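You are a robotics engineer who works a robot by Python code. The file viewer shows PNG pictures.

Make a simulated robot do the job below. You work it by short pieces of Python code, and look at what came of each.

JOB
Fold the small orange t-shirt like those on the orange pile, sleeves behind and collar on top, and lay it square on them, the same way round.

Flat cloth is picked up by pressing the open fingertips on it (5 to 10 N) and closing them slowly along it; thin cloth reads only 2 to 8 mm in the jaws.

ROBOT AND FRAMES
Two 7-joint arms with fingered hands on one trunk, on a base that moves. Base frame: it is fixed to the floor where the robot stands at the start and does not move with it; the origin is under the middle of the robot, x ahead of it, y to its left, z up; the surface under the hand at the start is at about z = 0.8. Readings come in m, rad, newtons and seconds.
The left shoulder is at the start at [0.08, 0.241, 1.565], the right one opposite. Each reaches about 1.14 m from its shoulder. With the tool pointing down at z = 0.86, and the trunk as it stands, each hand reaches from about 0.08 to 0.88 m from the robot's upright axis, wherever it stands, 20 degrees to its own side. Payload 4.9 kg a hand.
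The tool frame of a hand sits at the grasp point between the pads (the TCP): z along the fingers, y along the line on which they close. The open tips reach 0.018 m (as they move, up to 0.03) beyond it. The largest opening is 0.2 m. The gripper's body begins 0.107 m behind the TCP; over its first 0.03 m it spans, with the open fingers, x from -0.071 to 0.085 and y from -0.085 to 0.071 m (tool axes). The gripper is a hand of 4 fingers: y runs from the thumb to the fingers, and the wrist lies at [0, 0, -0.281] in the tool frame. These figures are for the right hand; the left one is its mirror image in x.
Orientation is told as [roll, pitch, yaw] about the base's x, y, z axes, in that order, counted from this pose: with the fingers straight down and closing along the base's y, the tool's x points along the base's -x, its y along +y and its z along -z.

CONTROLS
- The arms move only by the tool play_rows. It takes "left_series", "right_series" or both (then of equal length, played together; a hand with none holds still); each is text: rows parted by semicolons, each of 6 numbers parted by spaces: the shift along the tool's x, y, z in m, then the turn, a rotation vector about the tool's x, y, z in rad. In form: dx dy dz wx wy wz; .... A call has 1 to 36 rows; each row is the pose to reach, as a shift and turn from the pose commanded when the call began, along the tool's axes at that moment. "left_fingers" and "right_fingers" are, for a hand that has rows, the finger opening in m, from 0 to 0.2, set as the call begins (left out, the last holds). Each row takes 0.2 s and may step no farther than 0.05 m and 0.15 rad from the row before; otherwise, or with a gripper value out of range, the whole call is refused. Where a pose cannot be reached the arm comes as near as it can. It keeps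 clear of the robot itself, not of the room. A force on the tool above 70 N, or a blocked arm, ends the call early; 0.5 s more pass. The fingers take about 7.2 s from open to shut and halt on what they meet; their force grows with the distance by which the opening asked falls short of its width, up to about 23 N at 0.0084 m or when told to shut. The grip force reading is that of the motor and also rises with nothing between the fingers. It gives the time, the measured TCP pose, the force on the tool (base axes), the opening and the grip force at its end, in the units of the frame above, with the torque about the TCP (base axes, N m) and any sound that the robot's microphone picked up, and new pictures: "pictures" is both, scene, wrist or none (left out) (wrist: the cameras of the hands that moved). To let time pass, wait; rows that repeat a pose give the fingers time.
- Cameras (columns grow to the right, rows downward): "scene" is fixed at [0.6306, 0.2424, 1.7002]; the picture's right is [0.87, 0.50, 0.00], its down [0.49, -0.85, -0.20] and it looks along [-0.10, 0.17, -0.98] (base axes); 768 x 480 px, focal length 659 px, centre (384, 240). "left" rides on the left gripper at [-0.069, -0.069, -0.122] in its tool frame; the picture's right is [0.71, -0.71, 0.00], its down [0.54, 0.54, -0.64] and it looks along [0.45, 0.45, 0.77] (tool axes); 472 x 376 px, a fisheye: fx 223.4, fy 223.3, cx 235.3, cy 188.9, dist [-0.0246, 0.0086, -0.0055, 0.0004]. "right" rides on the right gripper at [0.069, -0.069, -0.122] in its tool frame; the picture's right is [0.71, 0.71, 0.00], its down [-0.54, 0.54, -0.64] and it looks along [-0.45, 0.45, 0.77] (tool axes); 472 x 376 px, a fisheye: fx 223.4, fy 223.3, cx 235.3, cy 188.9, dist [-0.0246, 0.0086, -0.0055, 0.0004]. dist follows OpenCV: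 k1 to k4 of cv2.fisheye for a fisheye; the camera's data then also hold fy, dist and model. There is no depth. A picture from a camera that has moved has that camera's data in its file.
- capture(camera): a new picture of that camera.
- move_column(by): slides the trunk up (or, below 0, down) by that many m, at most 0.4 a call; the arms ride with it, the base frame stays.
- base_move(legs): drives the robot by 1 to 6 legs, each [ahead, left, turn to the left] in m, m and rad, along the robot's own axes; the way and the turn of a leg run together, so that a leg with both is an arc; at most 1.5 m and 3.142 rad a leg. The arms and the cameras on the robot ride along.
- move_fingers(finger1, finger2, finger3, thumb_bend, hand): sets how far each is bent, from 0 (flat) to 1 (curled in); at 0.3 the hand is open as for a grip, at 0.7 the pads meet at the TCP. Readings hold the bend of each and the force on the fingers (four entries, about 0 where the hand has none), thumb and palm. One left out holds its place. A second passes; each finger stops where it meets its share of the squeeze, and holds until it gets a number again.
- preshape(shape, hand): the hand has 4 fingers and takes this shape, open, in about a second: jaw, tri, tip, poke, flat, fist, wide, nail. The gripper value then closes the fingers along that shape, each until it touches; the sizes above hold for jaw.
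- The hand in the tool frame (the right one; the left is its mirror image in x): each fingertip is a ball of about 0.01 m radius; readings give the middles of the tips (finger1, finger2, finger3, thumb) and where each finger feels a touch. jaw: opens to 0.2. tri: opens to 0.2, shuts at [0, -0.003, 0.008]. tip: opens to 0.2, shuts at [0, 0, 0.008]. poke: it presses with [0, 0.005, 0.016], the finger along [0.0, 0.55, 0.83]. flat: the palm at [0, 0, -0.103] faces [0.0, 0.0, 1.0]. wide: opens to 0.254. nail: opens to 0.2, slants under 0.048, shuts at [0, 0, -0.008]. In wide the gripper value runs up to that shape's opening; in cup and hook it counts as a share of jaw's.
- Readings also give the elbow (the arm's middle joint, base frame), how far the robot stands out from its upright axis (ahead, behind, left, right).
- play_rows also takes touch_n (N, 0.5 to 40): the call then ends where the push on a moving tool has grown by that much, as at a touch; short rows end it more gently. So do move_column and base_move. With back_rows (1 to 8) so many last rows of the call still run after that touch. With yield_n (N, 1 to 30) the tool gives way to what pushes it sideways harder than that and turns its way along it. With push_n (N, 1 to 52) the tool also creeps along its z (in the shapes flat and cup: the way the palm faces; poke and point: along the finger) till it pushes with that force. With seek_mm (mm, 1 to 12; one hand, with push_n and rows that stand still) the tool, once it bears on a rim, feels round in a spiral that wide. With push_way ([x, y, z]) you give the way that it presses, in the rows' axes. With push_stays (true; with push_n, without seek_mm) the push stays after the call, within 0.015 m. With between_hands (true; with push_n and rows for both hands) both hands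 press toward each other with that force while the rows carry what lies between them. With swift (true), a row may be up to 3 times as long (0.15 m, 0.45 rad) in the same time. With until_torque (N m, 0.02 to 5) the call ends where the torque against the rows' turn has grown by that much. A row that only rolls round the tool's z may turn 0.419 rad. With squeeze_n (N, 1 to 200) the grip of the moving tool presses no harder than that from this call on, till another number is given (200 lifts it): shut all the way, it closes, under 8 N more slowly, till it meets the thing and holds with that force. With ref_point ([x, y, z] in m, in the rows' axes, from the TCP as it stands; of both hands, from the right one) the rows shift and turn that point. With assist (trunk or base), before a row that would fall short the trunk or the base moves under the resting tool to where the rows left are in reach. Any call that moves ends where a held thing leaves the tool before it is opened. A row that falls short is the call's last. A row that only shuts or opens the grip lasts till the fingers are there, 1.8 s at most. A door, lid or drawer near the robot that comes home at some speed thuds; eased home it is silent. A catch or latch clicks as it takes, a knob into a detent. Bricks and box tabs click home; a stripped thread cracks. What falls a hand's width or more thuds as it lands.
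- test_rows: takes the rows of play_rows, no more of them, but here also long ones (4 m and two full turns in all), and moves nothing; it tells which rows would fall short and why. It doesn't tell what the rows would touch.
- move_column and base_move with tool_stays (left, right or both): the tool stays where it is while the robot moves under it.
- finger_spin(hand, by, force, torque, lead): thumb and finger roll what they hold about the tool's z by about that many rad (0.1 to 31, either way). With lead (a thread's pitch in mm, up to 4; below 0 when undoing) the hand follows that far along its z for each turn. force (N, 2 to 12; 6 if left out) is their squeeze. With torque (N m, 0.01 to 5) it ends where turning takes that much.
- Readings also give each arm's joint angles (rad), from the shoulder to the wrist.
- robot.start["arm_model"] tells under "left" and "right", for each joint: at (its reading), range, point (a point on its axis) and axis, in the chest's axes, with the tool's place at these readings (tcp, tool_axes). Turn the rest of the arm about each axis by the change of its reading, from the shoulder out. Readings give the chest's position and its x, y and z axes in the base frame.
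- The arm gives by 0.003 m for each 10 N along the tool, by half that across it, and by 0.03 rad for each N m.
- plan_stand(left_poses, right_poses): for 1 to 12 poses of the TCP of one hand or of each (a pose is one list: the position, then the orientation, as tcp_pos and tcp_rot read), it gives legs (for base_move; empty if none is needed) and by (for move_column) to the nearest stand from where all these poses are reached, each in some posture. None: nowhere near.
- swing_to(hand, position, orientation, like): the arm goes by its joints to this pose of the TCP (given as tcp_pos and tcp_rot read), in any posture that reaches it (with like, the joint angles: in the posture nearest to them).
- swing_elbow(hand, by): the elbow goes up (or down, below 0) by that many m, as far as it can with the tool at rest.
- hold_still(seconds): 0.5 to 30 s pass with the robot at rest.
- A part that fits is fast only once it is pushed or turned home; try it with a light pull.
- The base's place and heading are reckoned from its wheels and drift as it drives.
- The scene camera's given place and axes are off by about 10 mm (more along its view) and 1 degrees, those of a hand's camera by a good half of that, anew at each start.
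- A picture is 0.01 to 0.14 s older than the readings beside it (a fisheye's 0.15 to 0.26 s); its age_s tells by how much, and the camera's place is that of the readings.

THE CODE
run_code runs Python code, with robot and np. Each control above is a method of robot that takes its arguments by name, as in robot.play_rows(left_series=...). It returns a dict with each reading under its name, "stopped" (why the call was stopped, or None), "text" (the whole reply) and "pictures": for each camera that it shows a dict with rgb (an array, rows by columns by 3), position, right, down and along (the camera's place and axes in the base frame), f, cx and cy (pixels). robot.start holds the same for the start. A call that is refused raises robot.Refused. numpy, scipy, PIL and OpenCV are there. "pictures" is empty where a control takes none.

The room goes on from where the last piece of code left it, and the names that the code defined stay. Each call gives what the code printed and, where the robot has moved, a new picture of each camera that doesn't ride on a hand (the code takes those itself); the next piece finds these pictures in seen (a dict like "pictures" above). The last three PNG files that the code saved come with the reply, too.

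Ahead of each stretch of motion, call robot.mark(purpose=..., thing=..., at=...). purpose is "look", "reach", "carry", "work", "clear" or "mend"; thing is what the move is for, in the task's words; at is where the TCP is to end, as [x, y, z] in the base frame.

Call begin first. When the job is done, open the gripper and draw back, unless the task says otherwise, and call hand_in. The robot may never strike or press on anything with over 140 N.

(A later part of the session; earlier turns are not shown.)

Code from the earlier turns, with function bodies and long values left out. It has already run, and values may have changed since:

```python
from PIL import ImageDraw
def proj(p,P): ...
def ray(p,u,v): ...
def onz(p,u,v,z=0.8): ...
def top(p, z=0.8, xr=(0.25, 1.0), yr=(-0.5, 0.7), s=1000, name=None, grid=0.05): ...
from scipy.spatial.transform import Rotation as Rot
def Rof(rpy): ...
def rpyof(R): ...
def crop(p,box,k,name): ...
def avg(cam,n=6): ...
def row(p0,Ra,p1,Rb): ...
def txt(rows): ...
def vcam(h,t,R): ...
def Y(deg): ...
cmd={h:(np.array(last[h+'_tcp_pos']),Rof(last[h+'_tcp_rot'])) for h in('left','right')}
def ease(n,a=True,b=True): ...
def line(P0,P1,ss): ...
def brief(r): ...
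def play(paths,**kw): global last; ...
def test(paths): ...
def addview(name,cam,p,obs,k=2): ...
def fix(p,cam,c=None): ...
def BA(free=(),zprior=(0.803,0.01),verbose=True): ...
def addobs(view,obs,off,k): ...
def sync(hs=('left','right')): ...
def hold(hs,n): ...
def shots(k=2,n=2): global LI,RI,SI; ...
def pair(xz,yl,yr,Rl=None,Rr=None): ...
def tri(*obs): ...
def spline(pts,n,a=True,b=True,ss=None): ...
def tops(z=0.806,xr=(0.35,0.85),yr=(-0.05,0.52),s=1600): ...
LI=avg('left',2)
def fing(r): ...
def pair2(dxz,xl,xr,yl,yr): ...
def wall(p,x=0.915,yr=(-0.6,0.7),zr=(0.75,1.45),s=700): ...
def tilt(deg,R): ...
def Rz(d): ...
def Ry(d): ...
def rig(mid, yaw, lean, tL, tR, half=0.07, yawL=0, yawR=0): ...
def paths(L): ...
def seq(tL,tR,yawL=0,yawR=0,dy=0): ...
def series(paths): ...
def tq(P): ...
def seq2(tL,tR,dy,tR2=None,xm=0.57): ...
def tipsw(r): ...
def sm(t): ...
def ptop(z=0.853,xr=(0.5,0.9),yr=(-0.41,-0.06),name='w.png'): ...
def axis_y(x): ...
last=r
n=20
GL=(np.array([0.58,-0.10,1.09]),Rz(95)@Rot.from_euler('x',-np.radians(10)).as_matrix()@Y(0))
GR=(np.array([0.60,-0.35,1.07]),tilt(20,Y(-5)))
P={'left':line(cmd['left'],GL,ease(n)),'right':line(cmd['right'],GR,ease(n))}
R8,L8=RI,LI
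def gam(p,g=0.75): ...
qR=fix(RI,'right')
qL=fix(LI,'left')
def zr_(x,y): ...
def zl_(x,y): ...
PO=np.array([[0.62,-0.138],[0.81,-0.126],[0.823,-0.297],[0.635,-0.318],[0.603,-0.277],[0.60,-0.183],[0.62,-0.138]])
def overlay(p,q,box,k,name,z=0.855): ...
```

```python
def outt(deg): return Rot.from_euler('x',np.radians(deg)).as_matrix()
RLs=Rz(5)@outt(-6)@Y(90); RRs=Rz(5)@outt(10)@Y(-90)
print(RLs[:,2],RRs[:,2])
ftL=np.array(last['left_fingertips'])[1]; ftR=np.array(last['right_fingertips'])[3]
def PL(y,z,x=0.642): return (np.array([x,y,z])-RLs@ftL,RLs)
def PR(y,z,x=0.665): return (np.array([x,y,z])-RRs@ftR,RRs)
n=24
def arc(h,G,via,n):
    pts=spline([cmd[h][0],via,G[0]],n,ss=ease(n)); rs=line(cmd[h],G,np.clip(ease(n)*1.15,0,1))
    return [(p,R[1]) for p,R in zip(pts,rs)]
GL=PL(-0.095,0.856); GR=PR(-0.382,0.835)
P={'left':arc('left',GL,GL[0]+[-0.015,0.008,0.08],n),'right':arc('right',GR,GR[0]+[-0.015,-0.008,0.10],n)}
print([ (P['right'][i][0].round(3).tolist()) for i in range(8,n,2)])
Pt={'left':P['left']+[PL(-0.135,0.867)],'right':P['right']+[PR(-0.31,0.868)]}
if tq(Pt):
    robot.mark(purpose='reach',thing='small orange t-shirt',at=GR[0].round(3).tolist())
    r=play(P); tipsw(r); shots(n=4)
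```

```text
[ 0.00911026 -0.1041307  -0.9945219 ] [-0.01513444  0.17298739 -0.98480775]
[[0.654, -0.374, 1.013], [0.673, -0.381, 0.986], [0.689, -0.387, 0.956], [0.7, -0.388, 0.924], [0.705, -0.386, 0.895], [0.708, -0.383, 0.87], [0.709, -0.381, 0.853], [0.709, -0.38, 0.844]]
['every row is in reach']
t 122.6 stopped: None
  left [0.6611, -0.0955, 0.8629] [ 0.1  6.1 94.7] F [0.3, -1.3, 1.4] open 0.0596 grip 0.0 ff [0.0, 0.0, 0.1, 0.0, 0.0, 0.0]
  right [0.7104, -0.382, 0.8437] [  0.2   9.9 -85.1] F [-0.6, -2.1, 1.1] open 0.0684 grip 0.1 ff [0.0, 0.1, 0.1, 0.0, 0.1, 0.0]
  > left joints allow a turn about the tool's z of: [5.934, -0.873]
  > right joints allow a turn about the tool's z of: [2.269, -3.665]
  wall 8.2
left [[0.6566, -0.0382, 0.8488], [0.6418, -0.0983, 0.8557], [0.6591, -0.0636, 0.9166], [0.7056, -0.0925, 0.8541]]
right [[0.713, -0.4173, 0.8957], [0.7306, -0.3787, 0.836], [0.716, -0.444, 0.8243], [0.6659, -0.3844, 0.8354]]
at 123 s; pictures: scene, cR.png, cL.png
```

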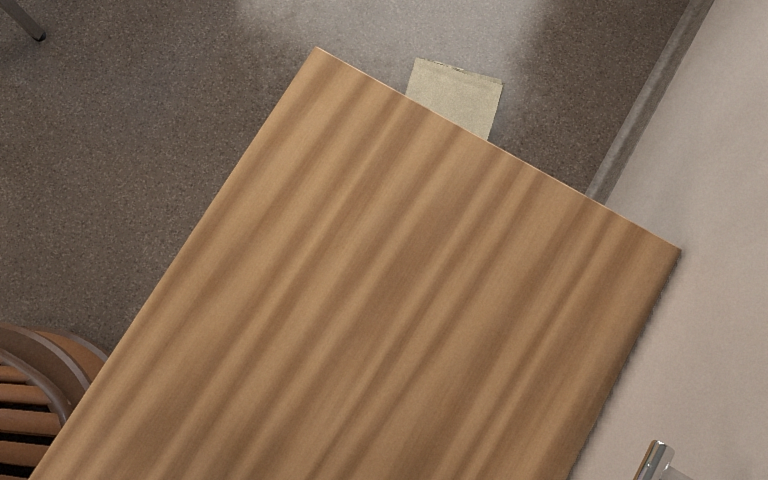

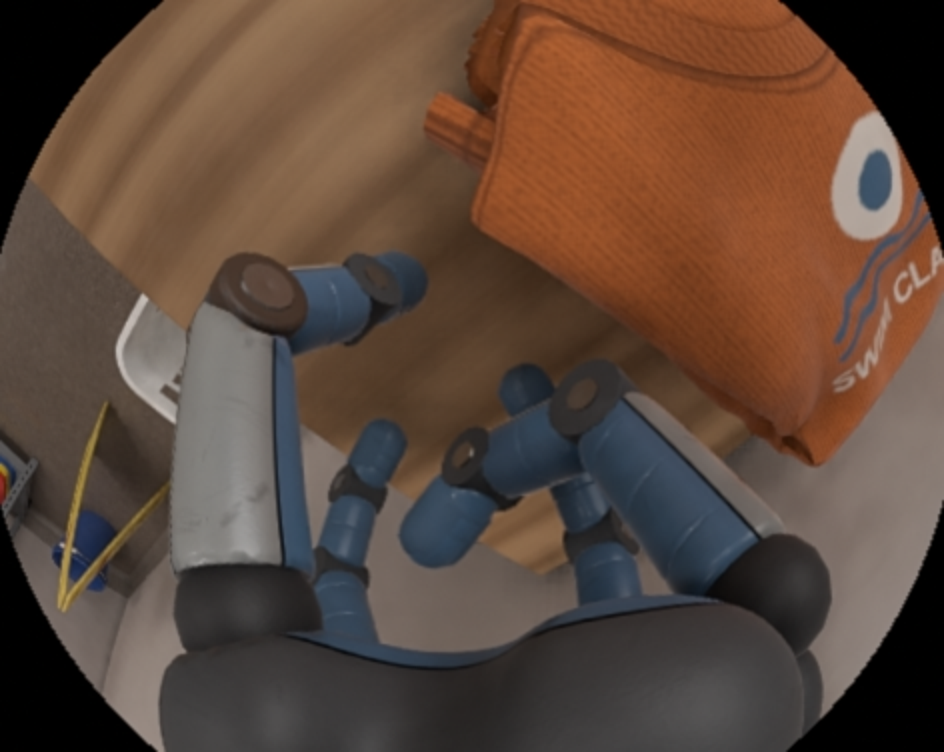

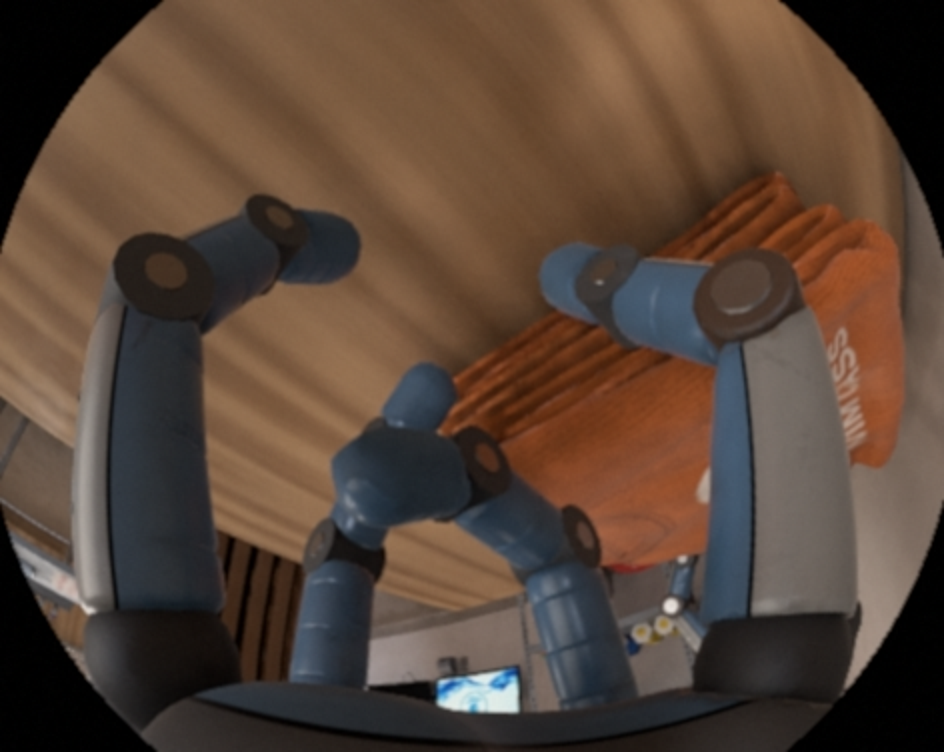

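```python
R9,L9=RI,LI
q8=fix(R8,'right'); q9=fix(R9,'right'); ql8=fix(L8,'left'); ql9=fix(L9,'left')
print('shR',tri((q9,474/2,222/2),(q8,*zr_(300,165))))
print('hem out',tri((q9,423/2,128/2),(q8,*zr_(410,78))),'hem in',tri((q9,440/2,92/2),(q8,*zr_(468,100))))
print('logo',tri((q9,875/2,180/2),(ql8,657/2,226/2)))
print('farR',tri((q9,818/2,463/2),(ql8,765/2,232/2)))
crop(gam(LI),(210,70,460,300),4,'cL.png'); crop(gam(RI),(190,0,472,250),4,'cR.png')
```

```text
shR (array([ 0.6584, -0.3509,  0.8641]), [0.0011, 0.0011])
hem out (array([ 0.6312, -0.3446,  0.8488]), [0.0017, 0.0017]) hem in (array([ 0.6258, -0.3332,  0.8501]), [0.0007, 0.0007])
logo (array([ 0.723 , -0.2226,  0.8802]), [0.0002, 0.0002])
farR (array([ 0.8186, -0.293 ,  0.8935]), [0.0005, 0.0005])
at 123 s; pictures: cL.png, cR.png
```

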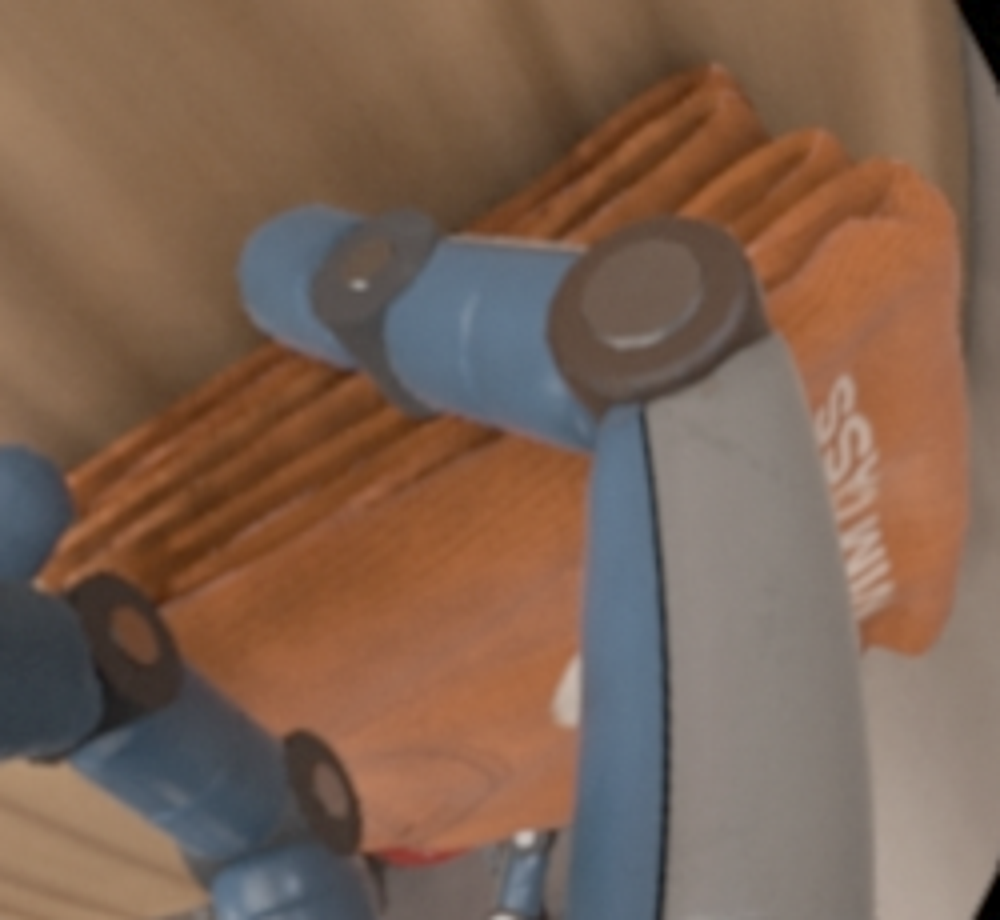

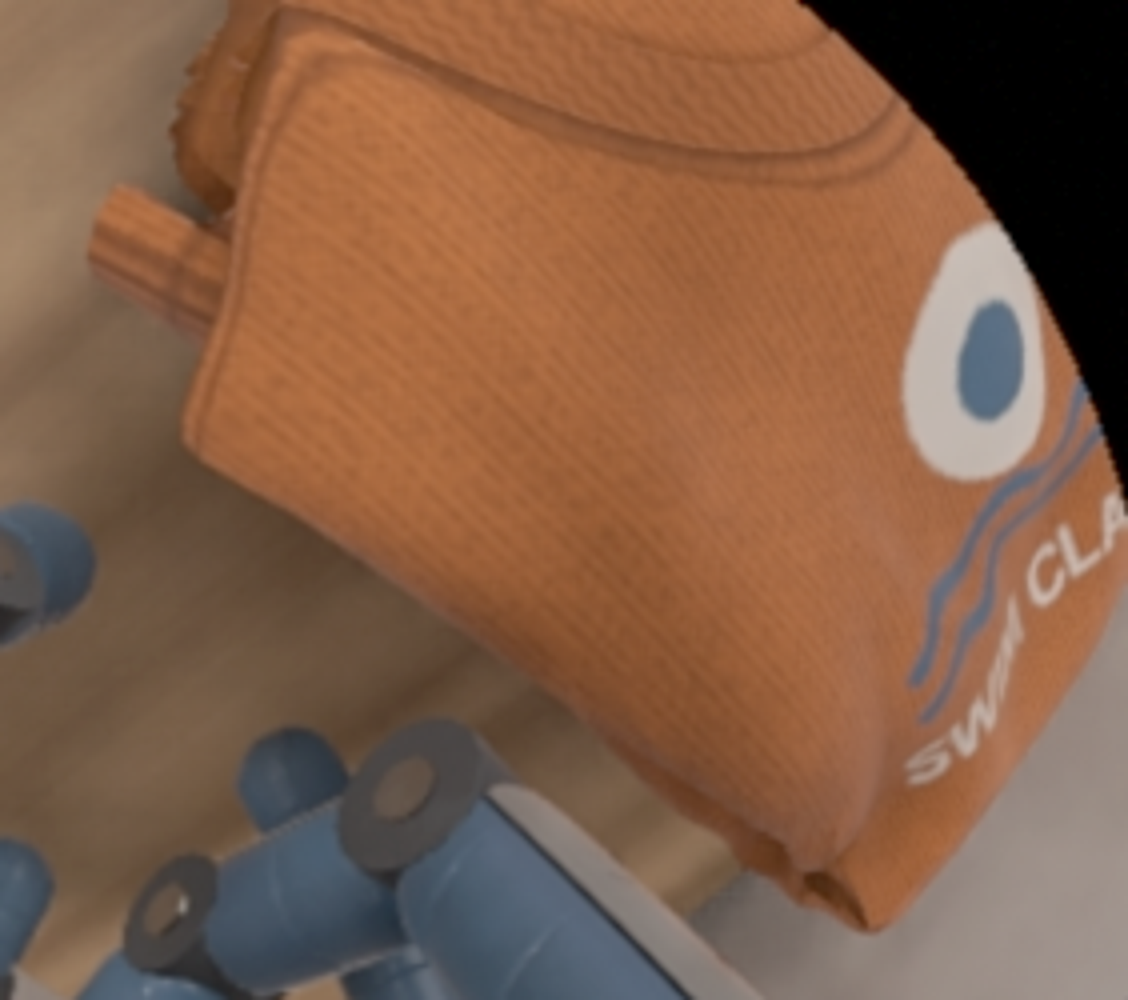

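```python
n=18
yzR=spline([(-0.384,0.835),(-0.36,0.832),(-0.343,0.838),(-0.336,0.853),(-0.328,0.864),(-0.315,0.868)],n)
yzL=spline([(-0.097,0.856),(-0.112,0.857),(-0.123,0.862),(-0.132,0.866)],n)
P={'left':[PL(y,z) for y,z in yzL],'right':[PR(y,z,x=0.665+0.008*min(1,(i+1)/5)) for i,(y,z) in enumerate(yzR)]}
if tq(P):
    robot.mark(purpose='work',thing='small orange t-shirt',at=P['right'][-1][0].round(3).tolist())
    r=play(P,touch_n=8); tipsw(r); shots(n=4)
```

```text
['every row is in reach']
t 126.9 stopped: stopped in row 17 (left hand): the force on the tool changed by as much as was asked; the commanded pose now lies on the row's line, as far along as the tool got
  left [0.6603, -0.1253, 0.8716] [ 0.1  5.9 94.6] F [0.8, 3.9, 1.0] open 0.0573 grip 2.3 ff [0.0, 4.3, 0.1, 0.0, 0.1, 0.0]
  right [0.719, -0.3238, 0.8761] [  0.2   9.7 -84.8] F [-0.6, -5.2, -0.1] open 0.0681 grip 0.0 ff [0.0, 0.1, 0.1, 0.0, 0.0, 0.1]
  > left joints allow a turn about the tool's z of: [6.109, -0.698]
  > right joints allow a turn about the tool's z of: [2.269, -3.665]
  > stopped in row 17 (left hand): the force on the tool changed by as much as was asked; the commanded pose now lies on the row's line, as far along as the tool got
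  wall 40.1
left [[0.6559, -0.068, 0.8577], [0.6403, -0.128, 0.8641], [0.6584, -0.0936, 0.9254], [0.702, -0.1227, 0.8632]]
right [[0.7218, -0.3589, 0.9282], [0.7385, -0.3214, 0.8689], [0.7249, -0.3859, 0.8569], [0.6746, -0.3264, 0.8674]]
at 127 s; pictures: scene, cR.png, cL.png
```

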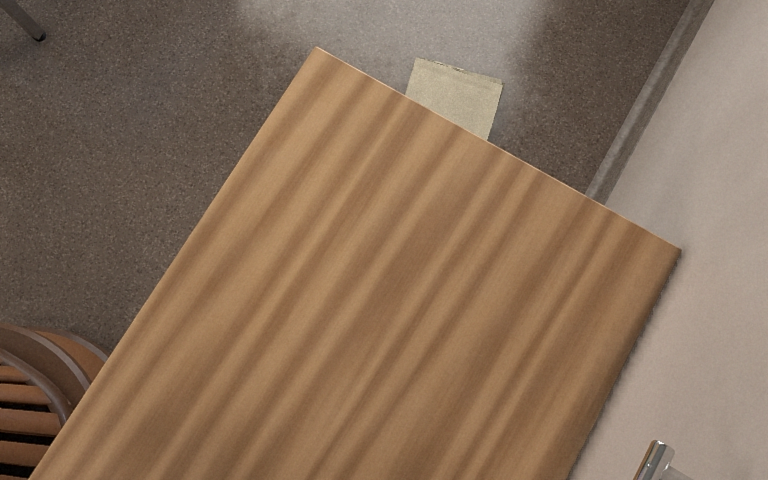

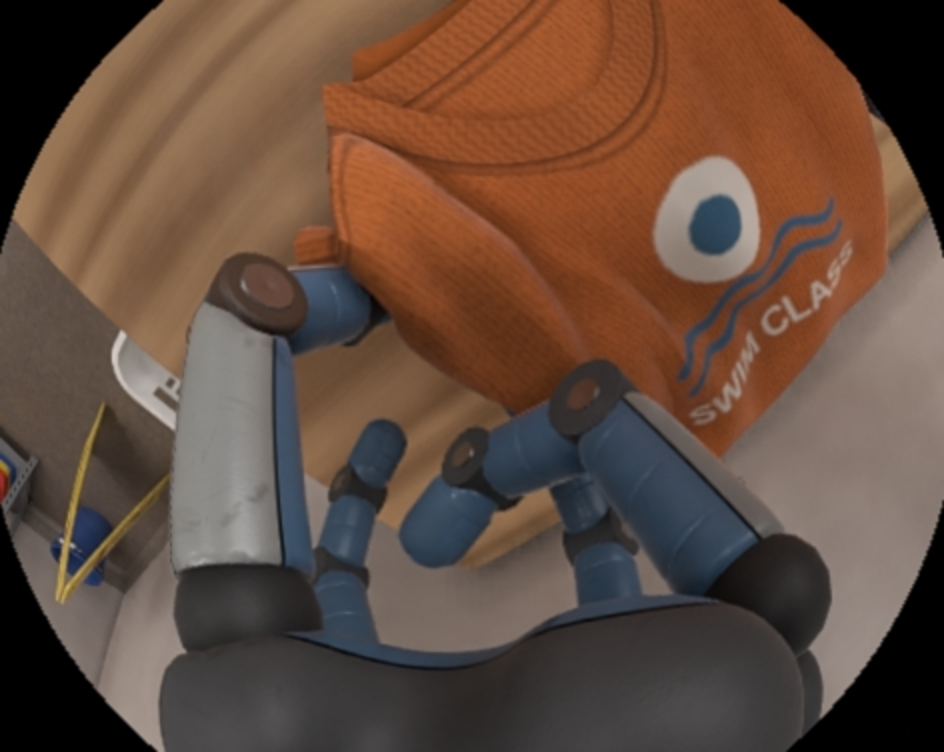

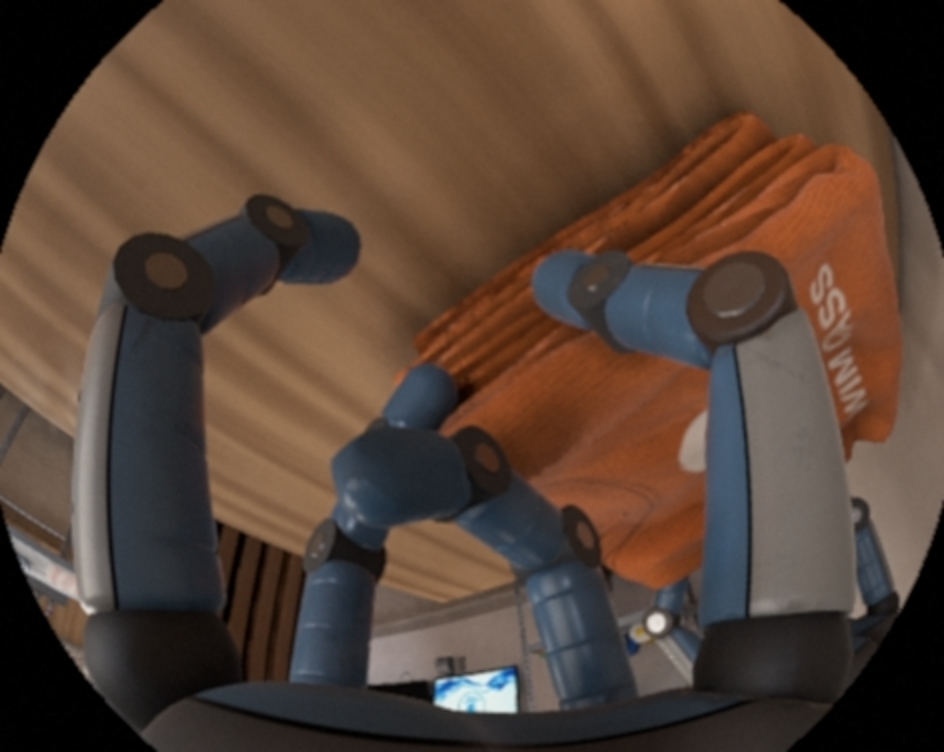

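```python
shots(n=6); R10,L10=RI,LI
q10=fix(R10,'right'); ql10=fix(L10,'left')
print('pile low far-left corner',onz(ql9,778/2,173/2,0.815).round(4),onz(ql10,745/2,113/2,0.815).round(4))
print('cam',q10['position'].round(3),ql10['position'].round(3))
for nm,uv in(('hem',(296,240)),('colR',(324,85)),('logo',(717,225)),('ridge',(480,215)),('edge',(405,345)),('pile colR',(353,53))):
    print(nm,[onz(q10,uv[0]/2,uv[1]/2,z).round(3).tolist() for z in(0.85,0.865,0.88,0.895,0.91)])
crop(gam(LI),(180,50,460,310),4,'cL.png'); crop(gam(RI),(130,0,460,250),4,'cR.png')
```

```text
pile low far-left corner [ 0.8071 -0.1339  0.815 ] [ 0.8053 -0.1344  0.815 ]
cam [ 0.636 -0.286  1.011] [ 0.72  -0.043  0.977]
hem [[0.636, -0.346, 0.85], [0.636, -0.341, 0.865], [0.636, -0.335, 0.88], [0.636, -0.33, 0.895], [0.636, -0.324, 0.91]]
colR [[0.603, -0.298, 0.85], [0.606, -0.297, 0.865], [0.609, -0.296, 0.88], [0.612, -0.295, 0.895], [0.615, -0.294, 0.91]]
logo [[0.745, -0.21, 0.85], [0.735, -0.217, 0.865], [0.725, -0.224, 0.88], [0.715, -0.232, 0.895], [0.705, -0.239, 0.91]]
ridge [[0.677, -0.291, 0.85], [0.674, -0.291, 0.865], [0.67, -0.29, 0.88], [0.666, -0.29, 0.895], [0.662, -0.289, 0.91]]
edge [[0.698, -0.348, 0.85], [0.692, -0.343, 0.865], [0.686, -0.337, 0.88], [0.681, -0.331, 0.895], [0.675, -0.325, 0.91]]
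pile colR [[0.601, -0.283, 0.85], [0.605, -0.284, 0.865], [0.608, -0.284, 0.88], [0.611, -0.284, 0.895], [0.614, -0.284, 0.91]]
at 127 s; pictures: cL.png, cR.png
```

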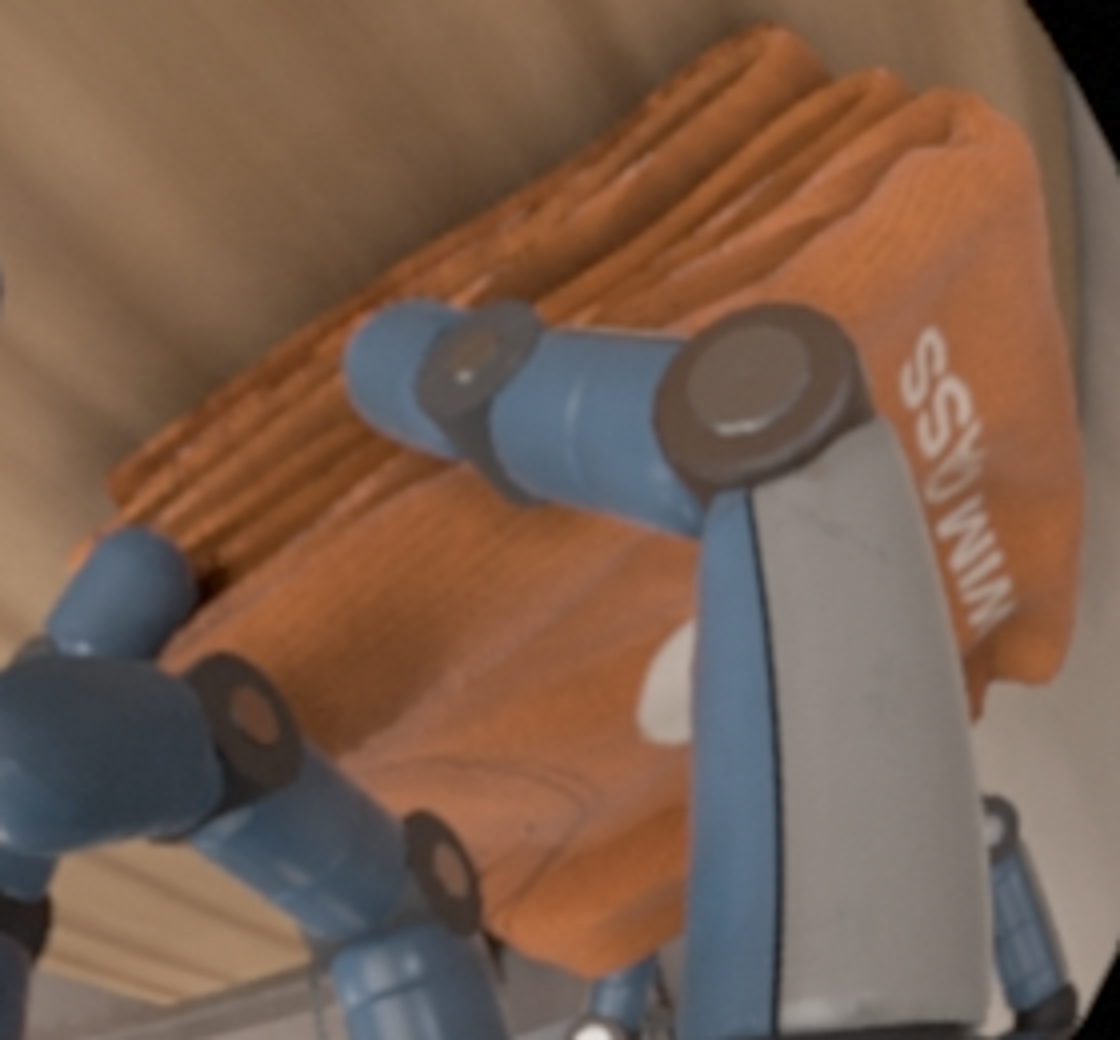

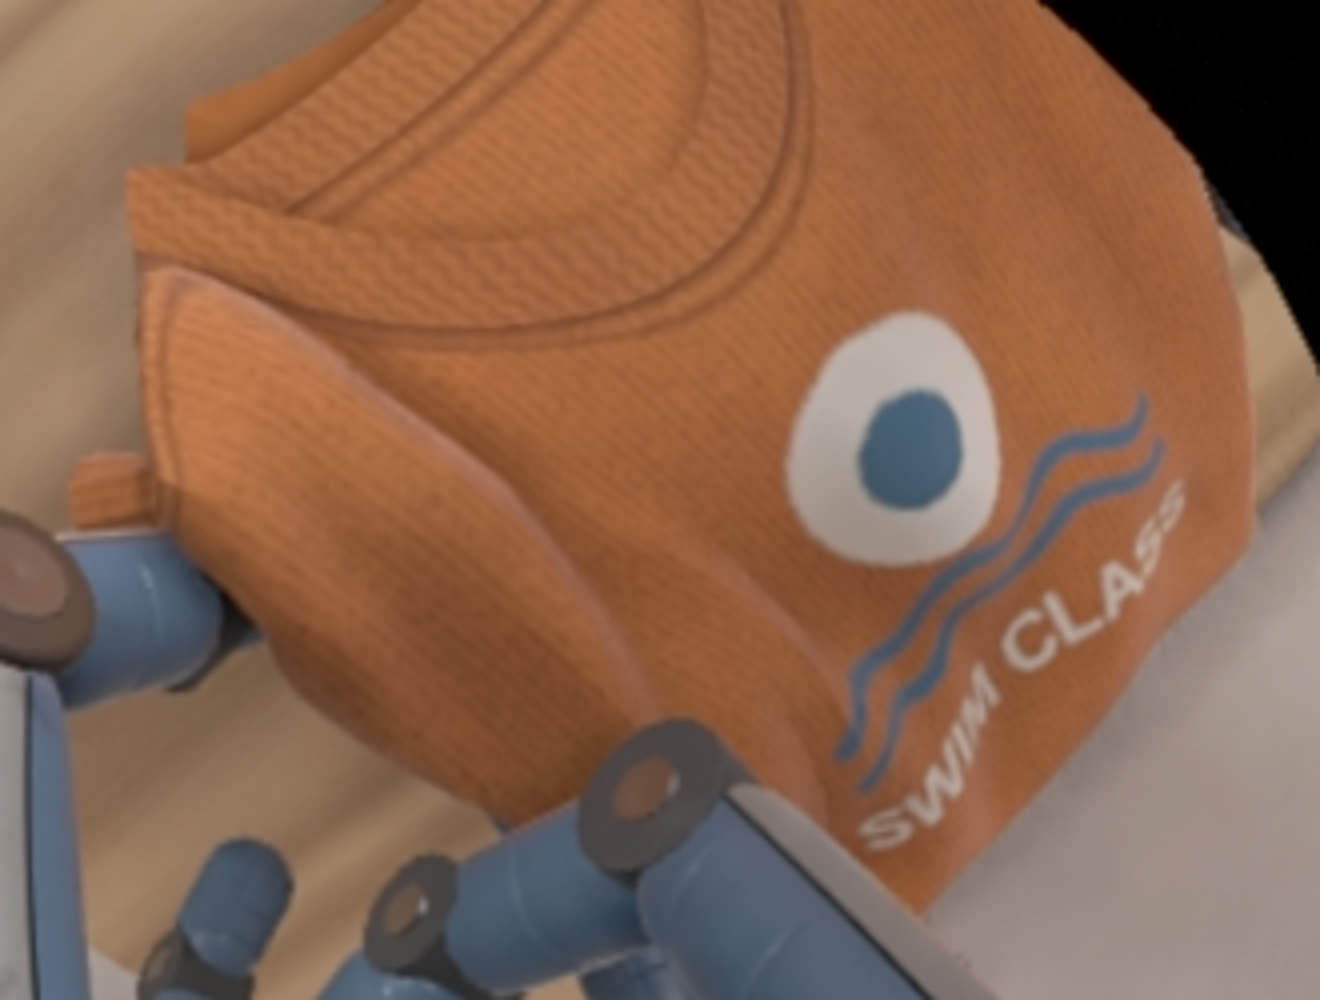

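```python
sync()
robot.mark(purpose='work',thing='small orange t-shirt',at=[0.67,-0.18,0.885])
RL0=RLs; RLs=Rz(5)@outt(-14)@Y(90)
n=12
pts=spline([(0.641,-0.128,0.864),(0.642,-0.119,0.876),(0.646,-0.128,0.90),(0.651,-0.16,0.91),(0.654,-0.183,0.90),(0.655,-0.186,0.885)],n)
Rs=[R for _,R in line((np.zeros(3),RL0),(np.zeros(3),RLs),ease(n))]
P={'left':[(p-R@ftL,R) for p,R in zip(pts,Rs)]}
if tq(P):
    r=robot.move_fingers(finger1=0.2,hand='left')
    r=play(P); tipsw(r); shots(n=3)
```

```text
['every row is in reach']
t 131.6 stopped: None
  left [0.6748, -0.184, 0.8934] [-0.1 13.9 94.4] F [0.6, -0.8, 6.1] open 0.1177 grip 0.0 ff [0.1, 0.0, 0.0, 0.0, 0.1, 0.0]
  right [0.7183, -0.3236, 0.8759] [  0.2   9.8 -85.1] F [-0.4, -0.7, 0.8] open 0.0681 grip 0.1 ff [0.0, 0.1, 0.1, 0.0, 0.1, 0.0]
  > left joints allow a turn about the tool's z of: [6.109, -0.873]
  wall 29.8
left [[0.6657, -0.0634, 0.863], [0.6547, -0.1879, 0.8855], [0.6722, -0.1451, 0.9423], [0.7189, -0.1824, 0.8855]]
right [[0.7209, -0.3588, 0.928], [0.7375, -0.3198, 0.8678], [0.7239, -0.3857, 0.8566], [0.6735, -0.3259, 0.868]]
at 132 s; pictures: scene, cR.png, cL.png
```

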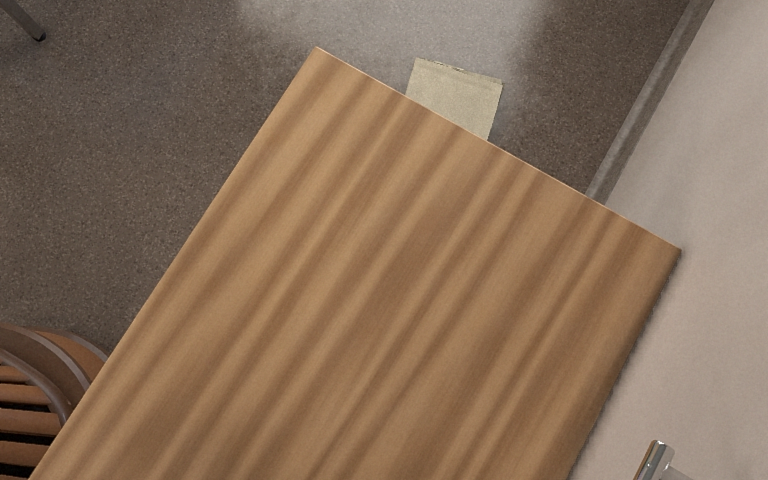

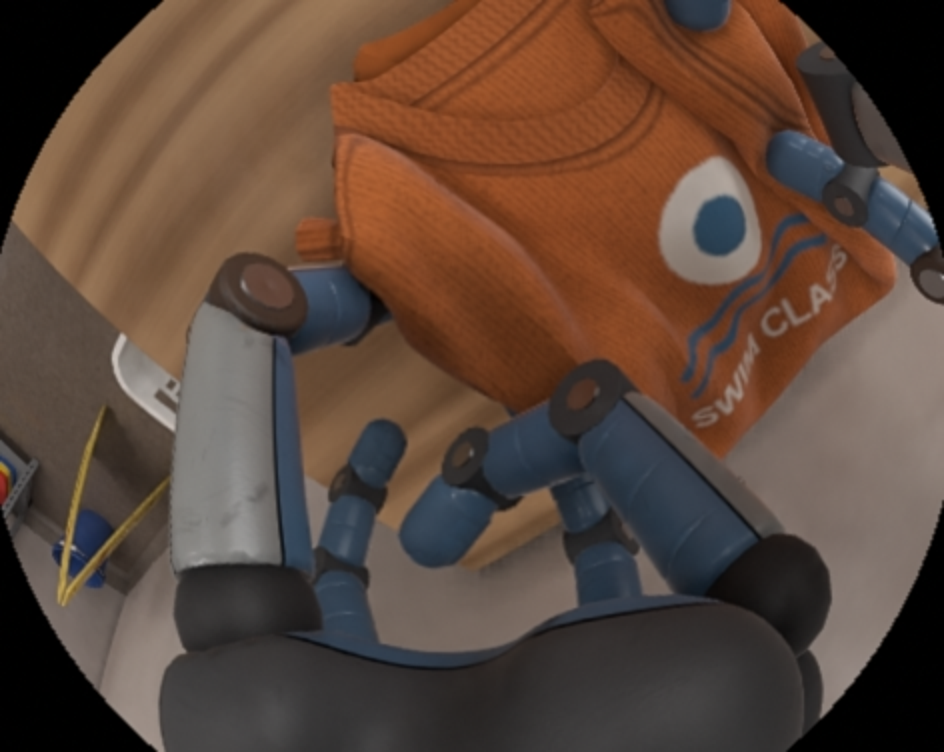

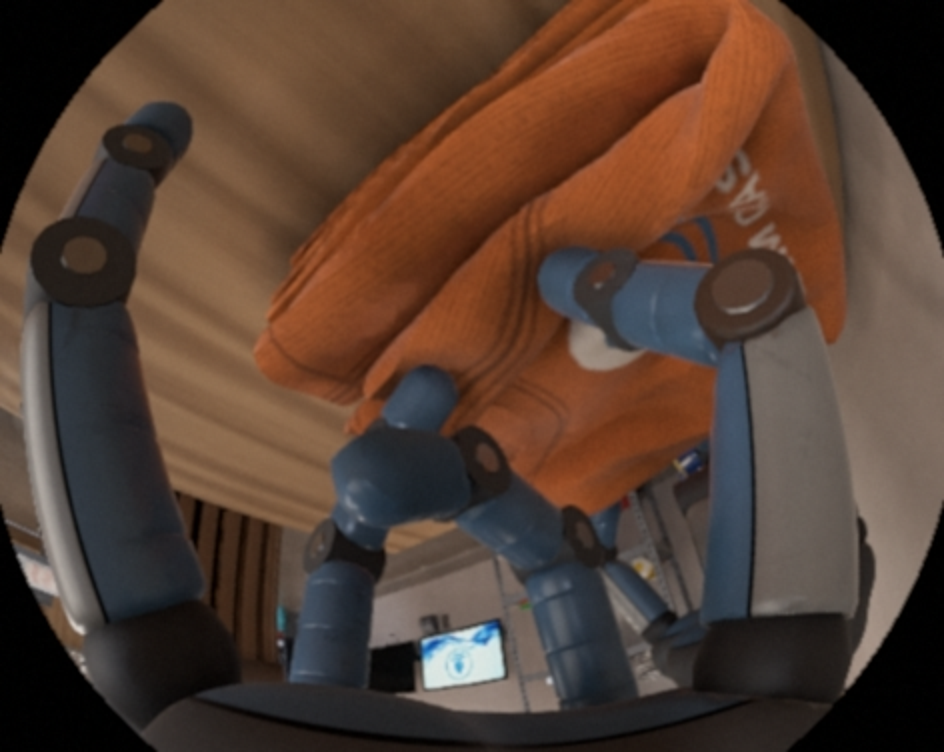

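```python
shots(n=6); R11,L11=RI,LI
ptop(z=0.878,xr=(0.55,0.87),yr=(-0.38,-0.08))
crop(gam(LI),(110,0,440,270),4,'cL.png'); crop(gam(RI),(260,0,472,160),6,'cR.png')
```

```text
at 132 s; pictures: w.png, cL.png, cR.png
```

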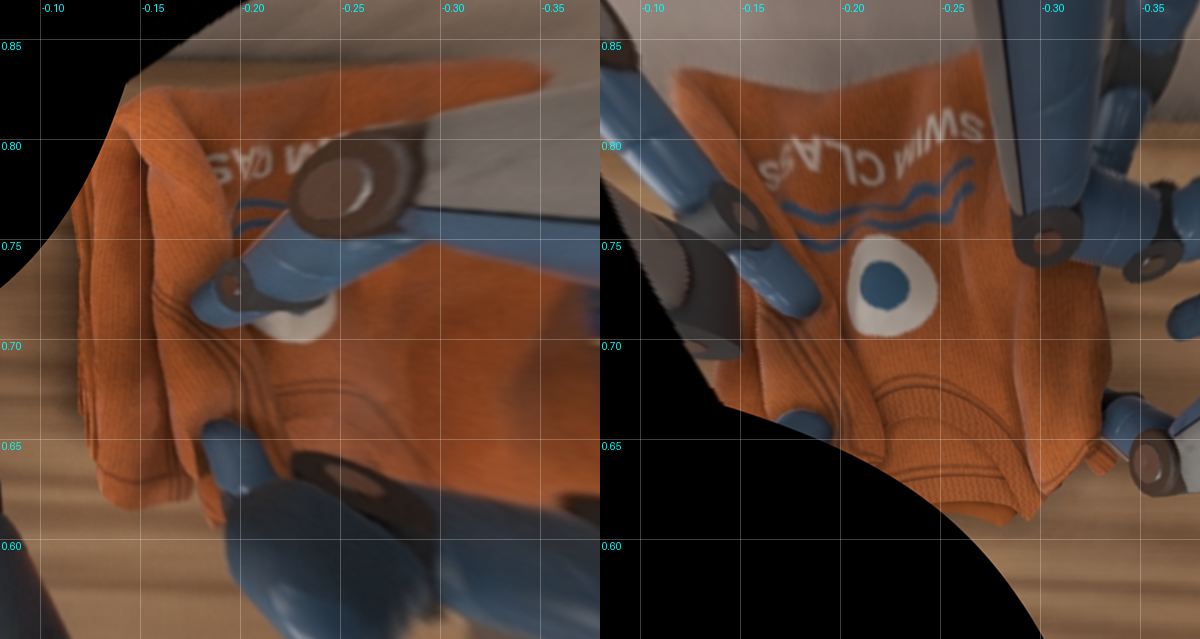

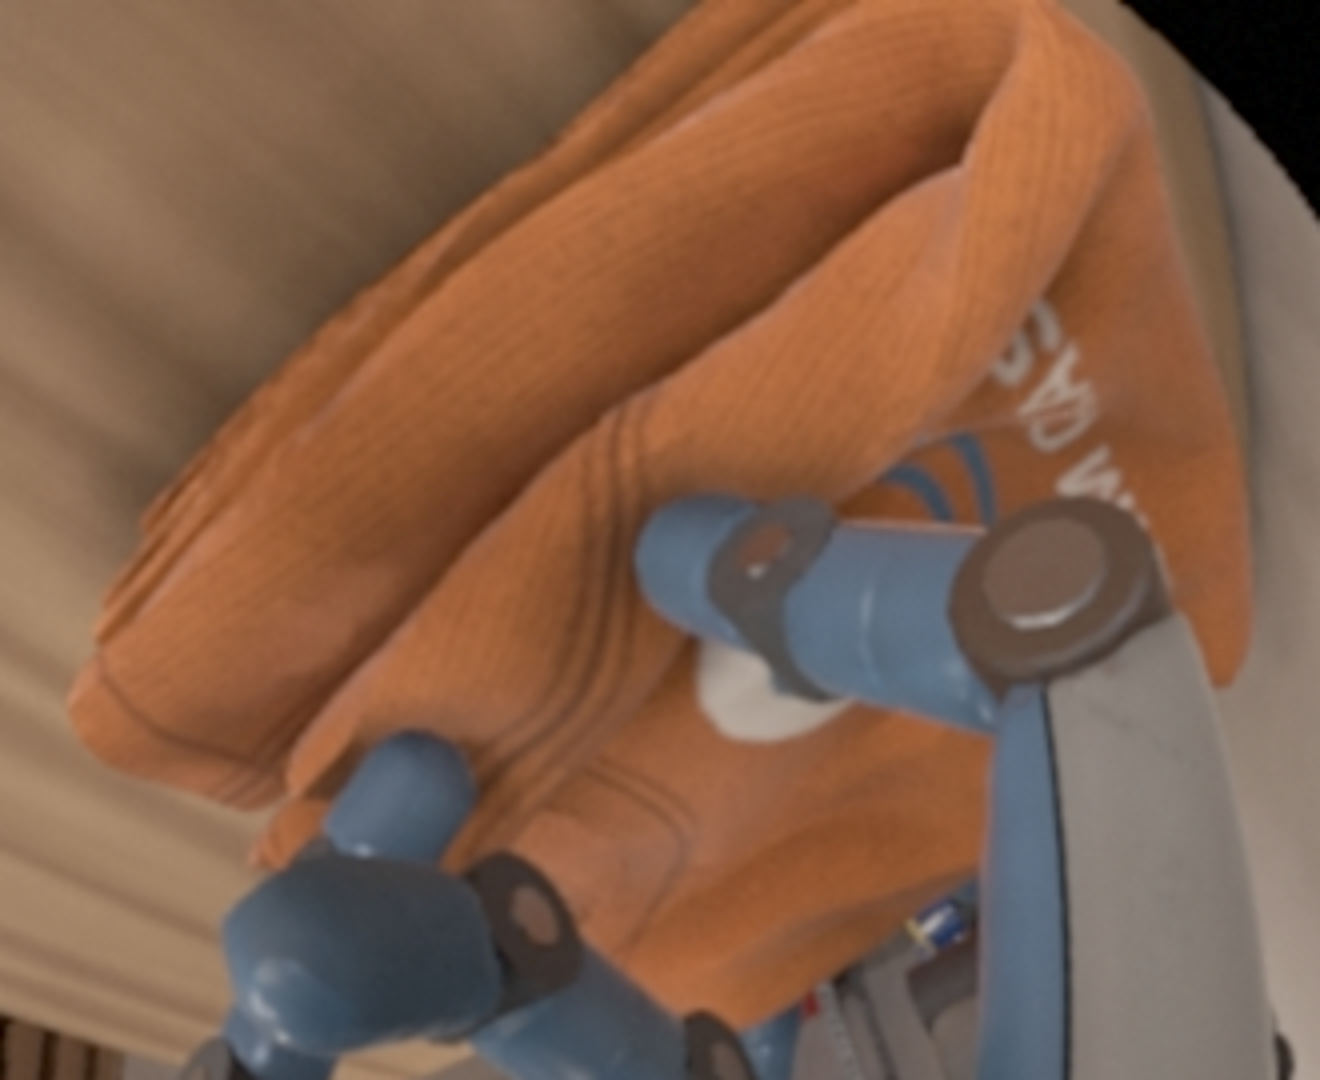

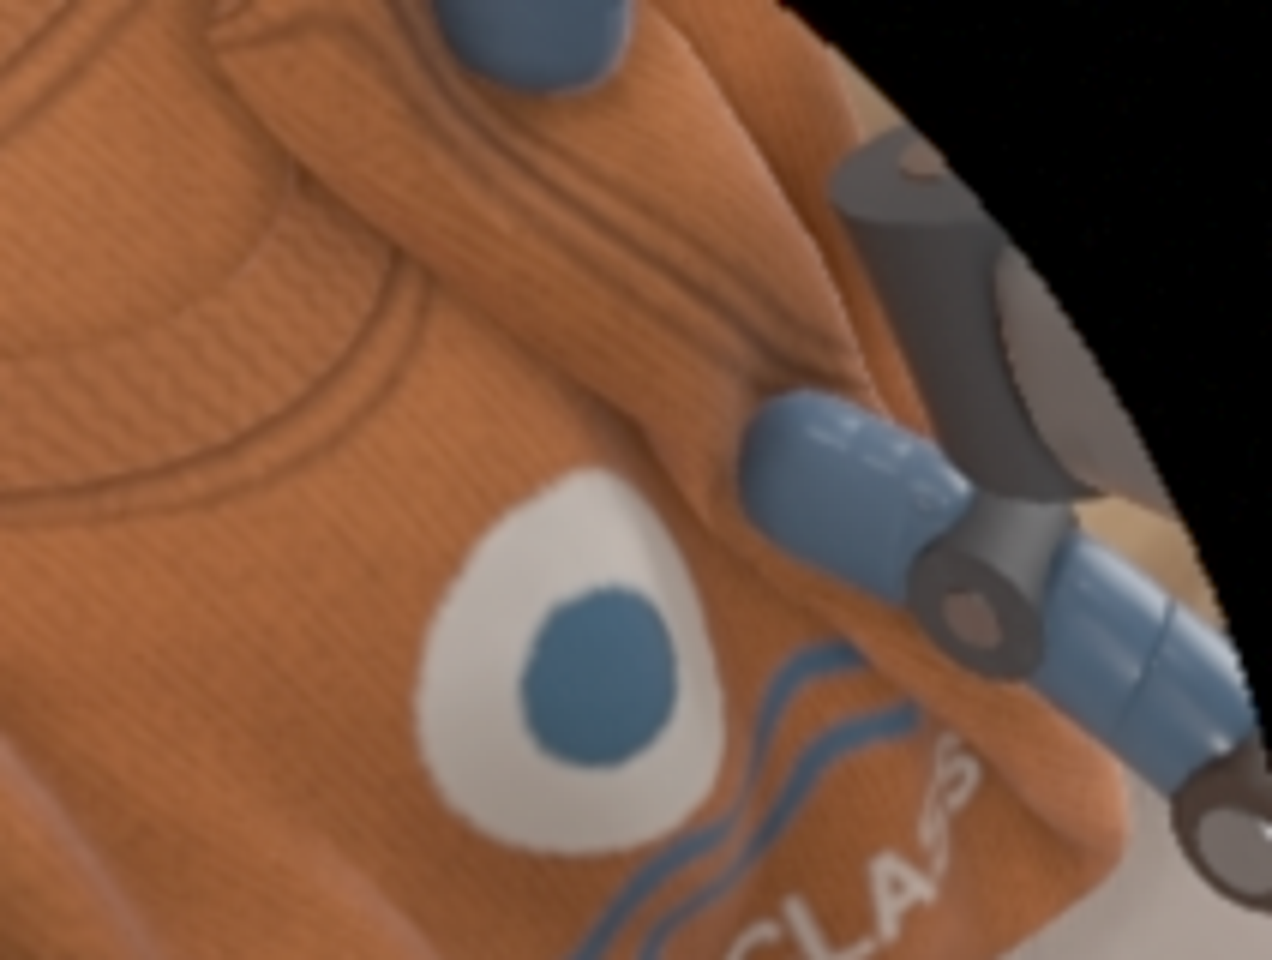

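```python
sync()
robot.mark(purpose='mend',thing='small orange t-shirt',at=[0.675,-0.10,0.905])
n=12
pts=spline([(0.6547,-0.187,0.8865),(0.654,-0.175,0.889),(0.652,-0.155,0.889),(0.650,-0.13,0.889),(0.648,-0.10,0.893),(0.646,-0.085,0.90)],n)
P={'left':[(p-RLs@ftL,RLs) for p in pts]}
if tq(P):
    r=play(P); tipsw(r); shots(n=4); ptop(z=0.875,xr=(0.55,0.87),yr=(-0.38,-0.08))
```

```text
['every row is in reach']
t 134.0 stopped: stopped in row 9 (left hand): the held thing left the tool; the commanded pose is now the measured one
  left [0.668, -0.1013, 0.8964] [-0.1 14.  94.4] F [0.6, -1.0, 1.8] open 0.1177 grip 0.0 ff [0.1, 0.0, 0.0, 0.0, 0.0, 0.0]
  right [0.7186, -0.323, 0.8757] [  0.2   9.8 -85.1] F [-0.5, -2.0, 1.2] open 0.0681 grip 0.1 ff [0.1, 0.0, 0.0, 0.0, 0.1, 0.1]
  > left joints allow a turn about the tool's z of: [5.934, -0.873]
  > stopped in row 9 (left hand): the held thing left the tool; the commanded pose is now the measured one
  wall 17.7
left [[0.6589, 0.0193, 0.8659], [0.6479, -0.1052, 0.8885], [0.6654, -0.0623, 0.9452], [0.7121, -0.0998, 0.8885]]
right [[0.7212, -0.3582, 0.9278], [0.7378, -0.3192, 0.8676], [0.7242, -0.3851, 0.8564], [0.6738, -0.3253, 0.8678]]
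at 134 s; pictures: scene, cR.png, cL.png, w.png
```

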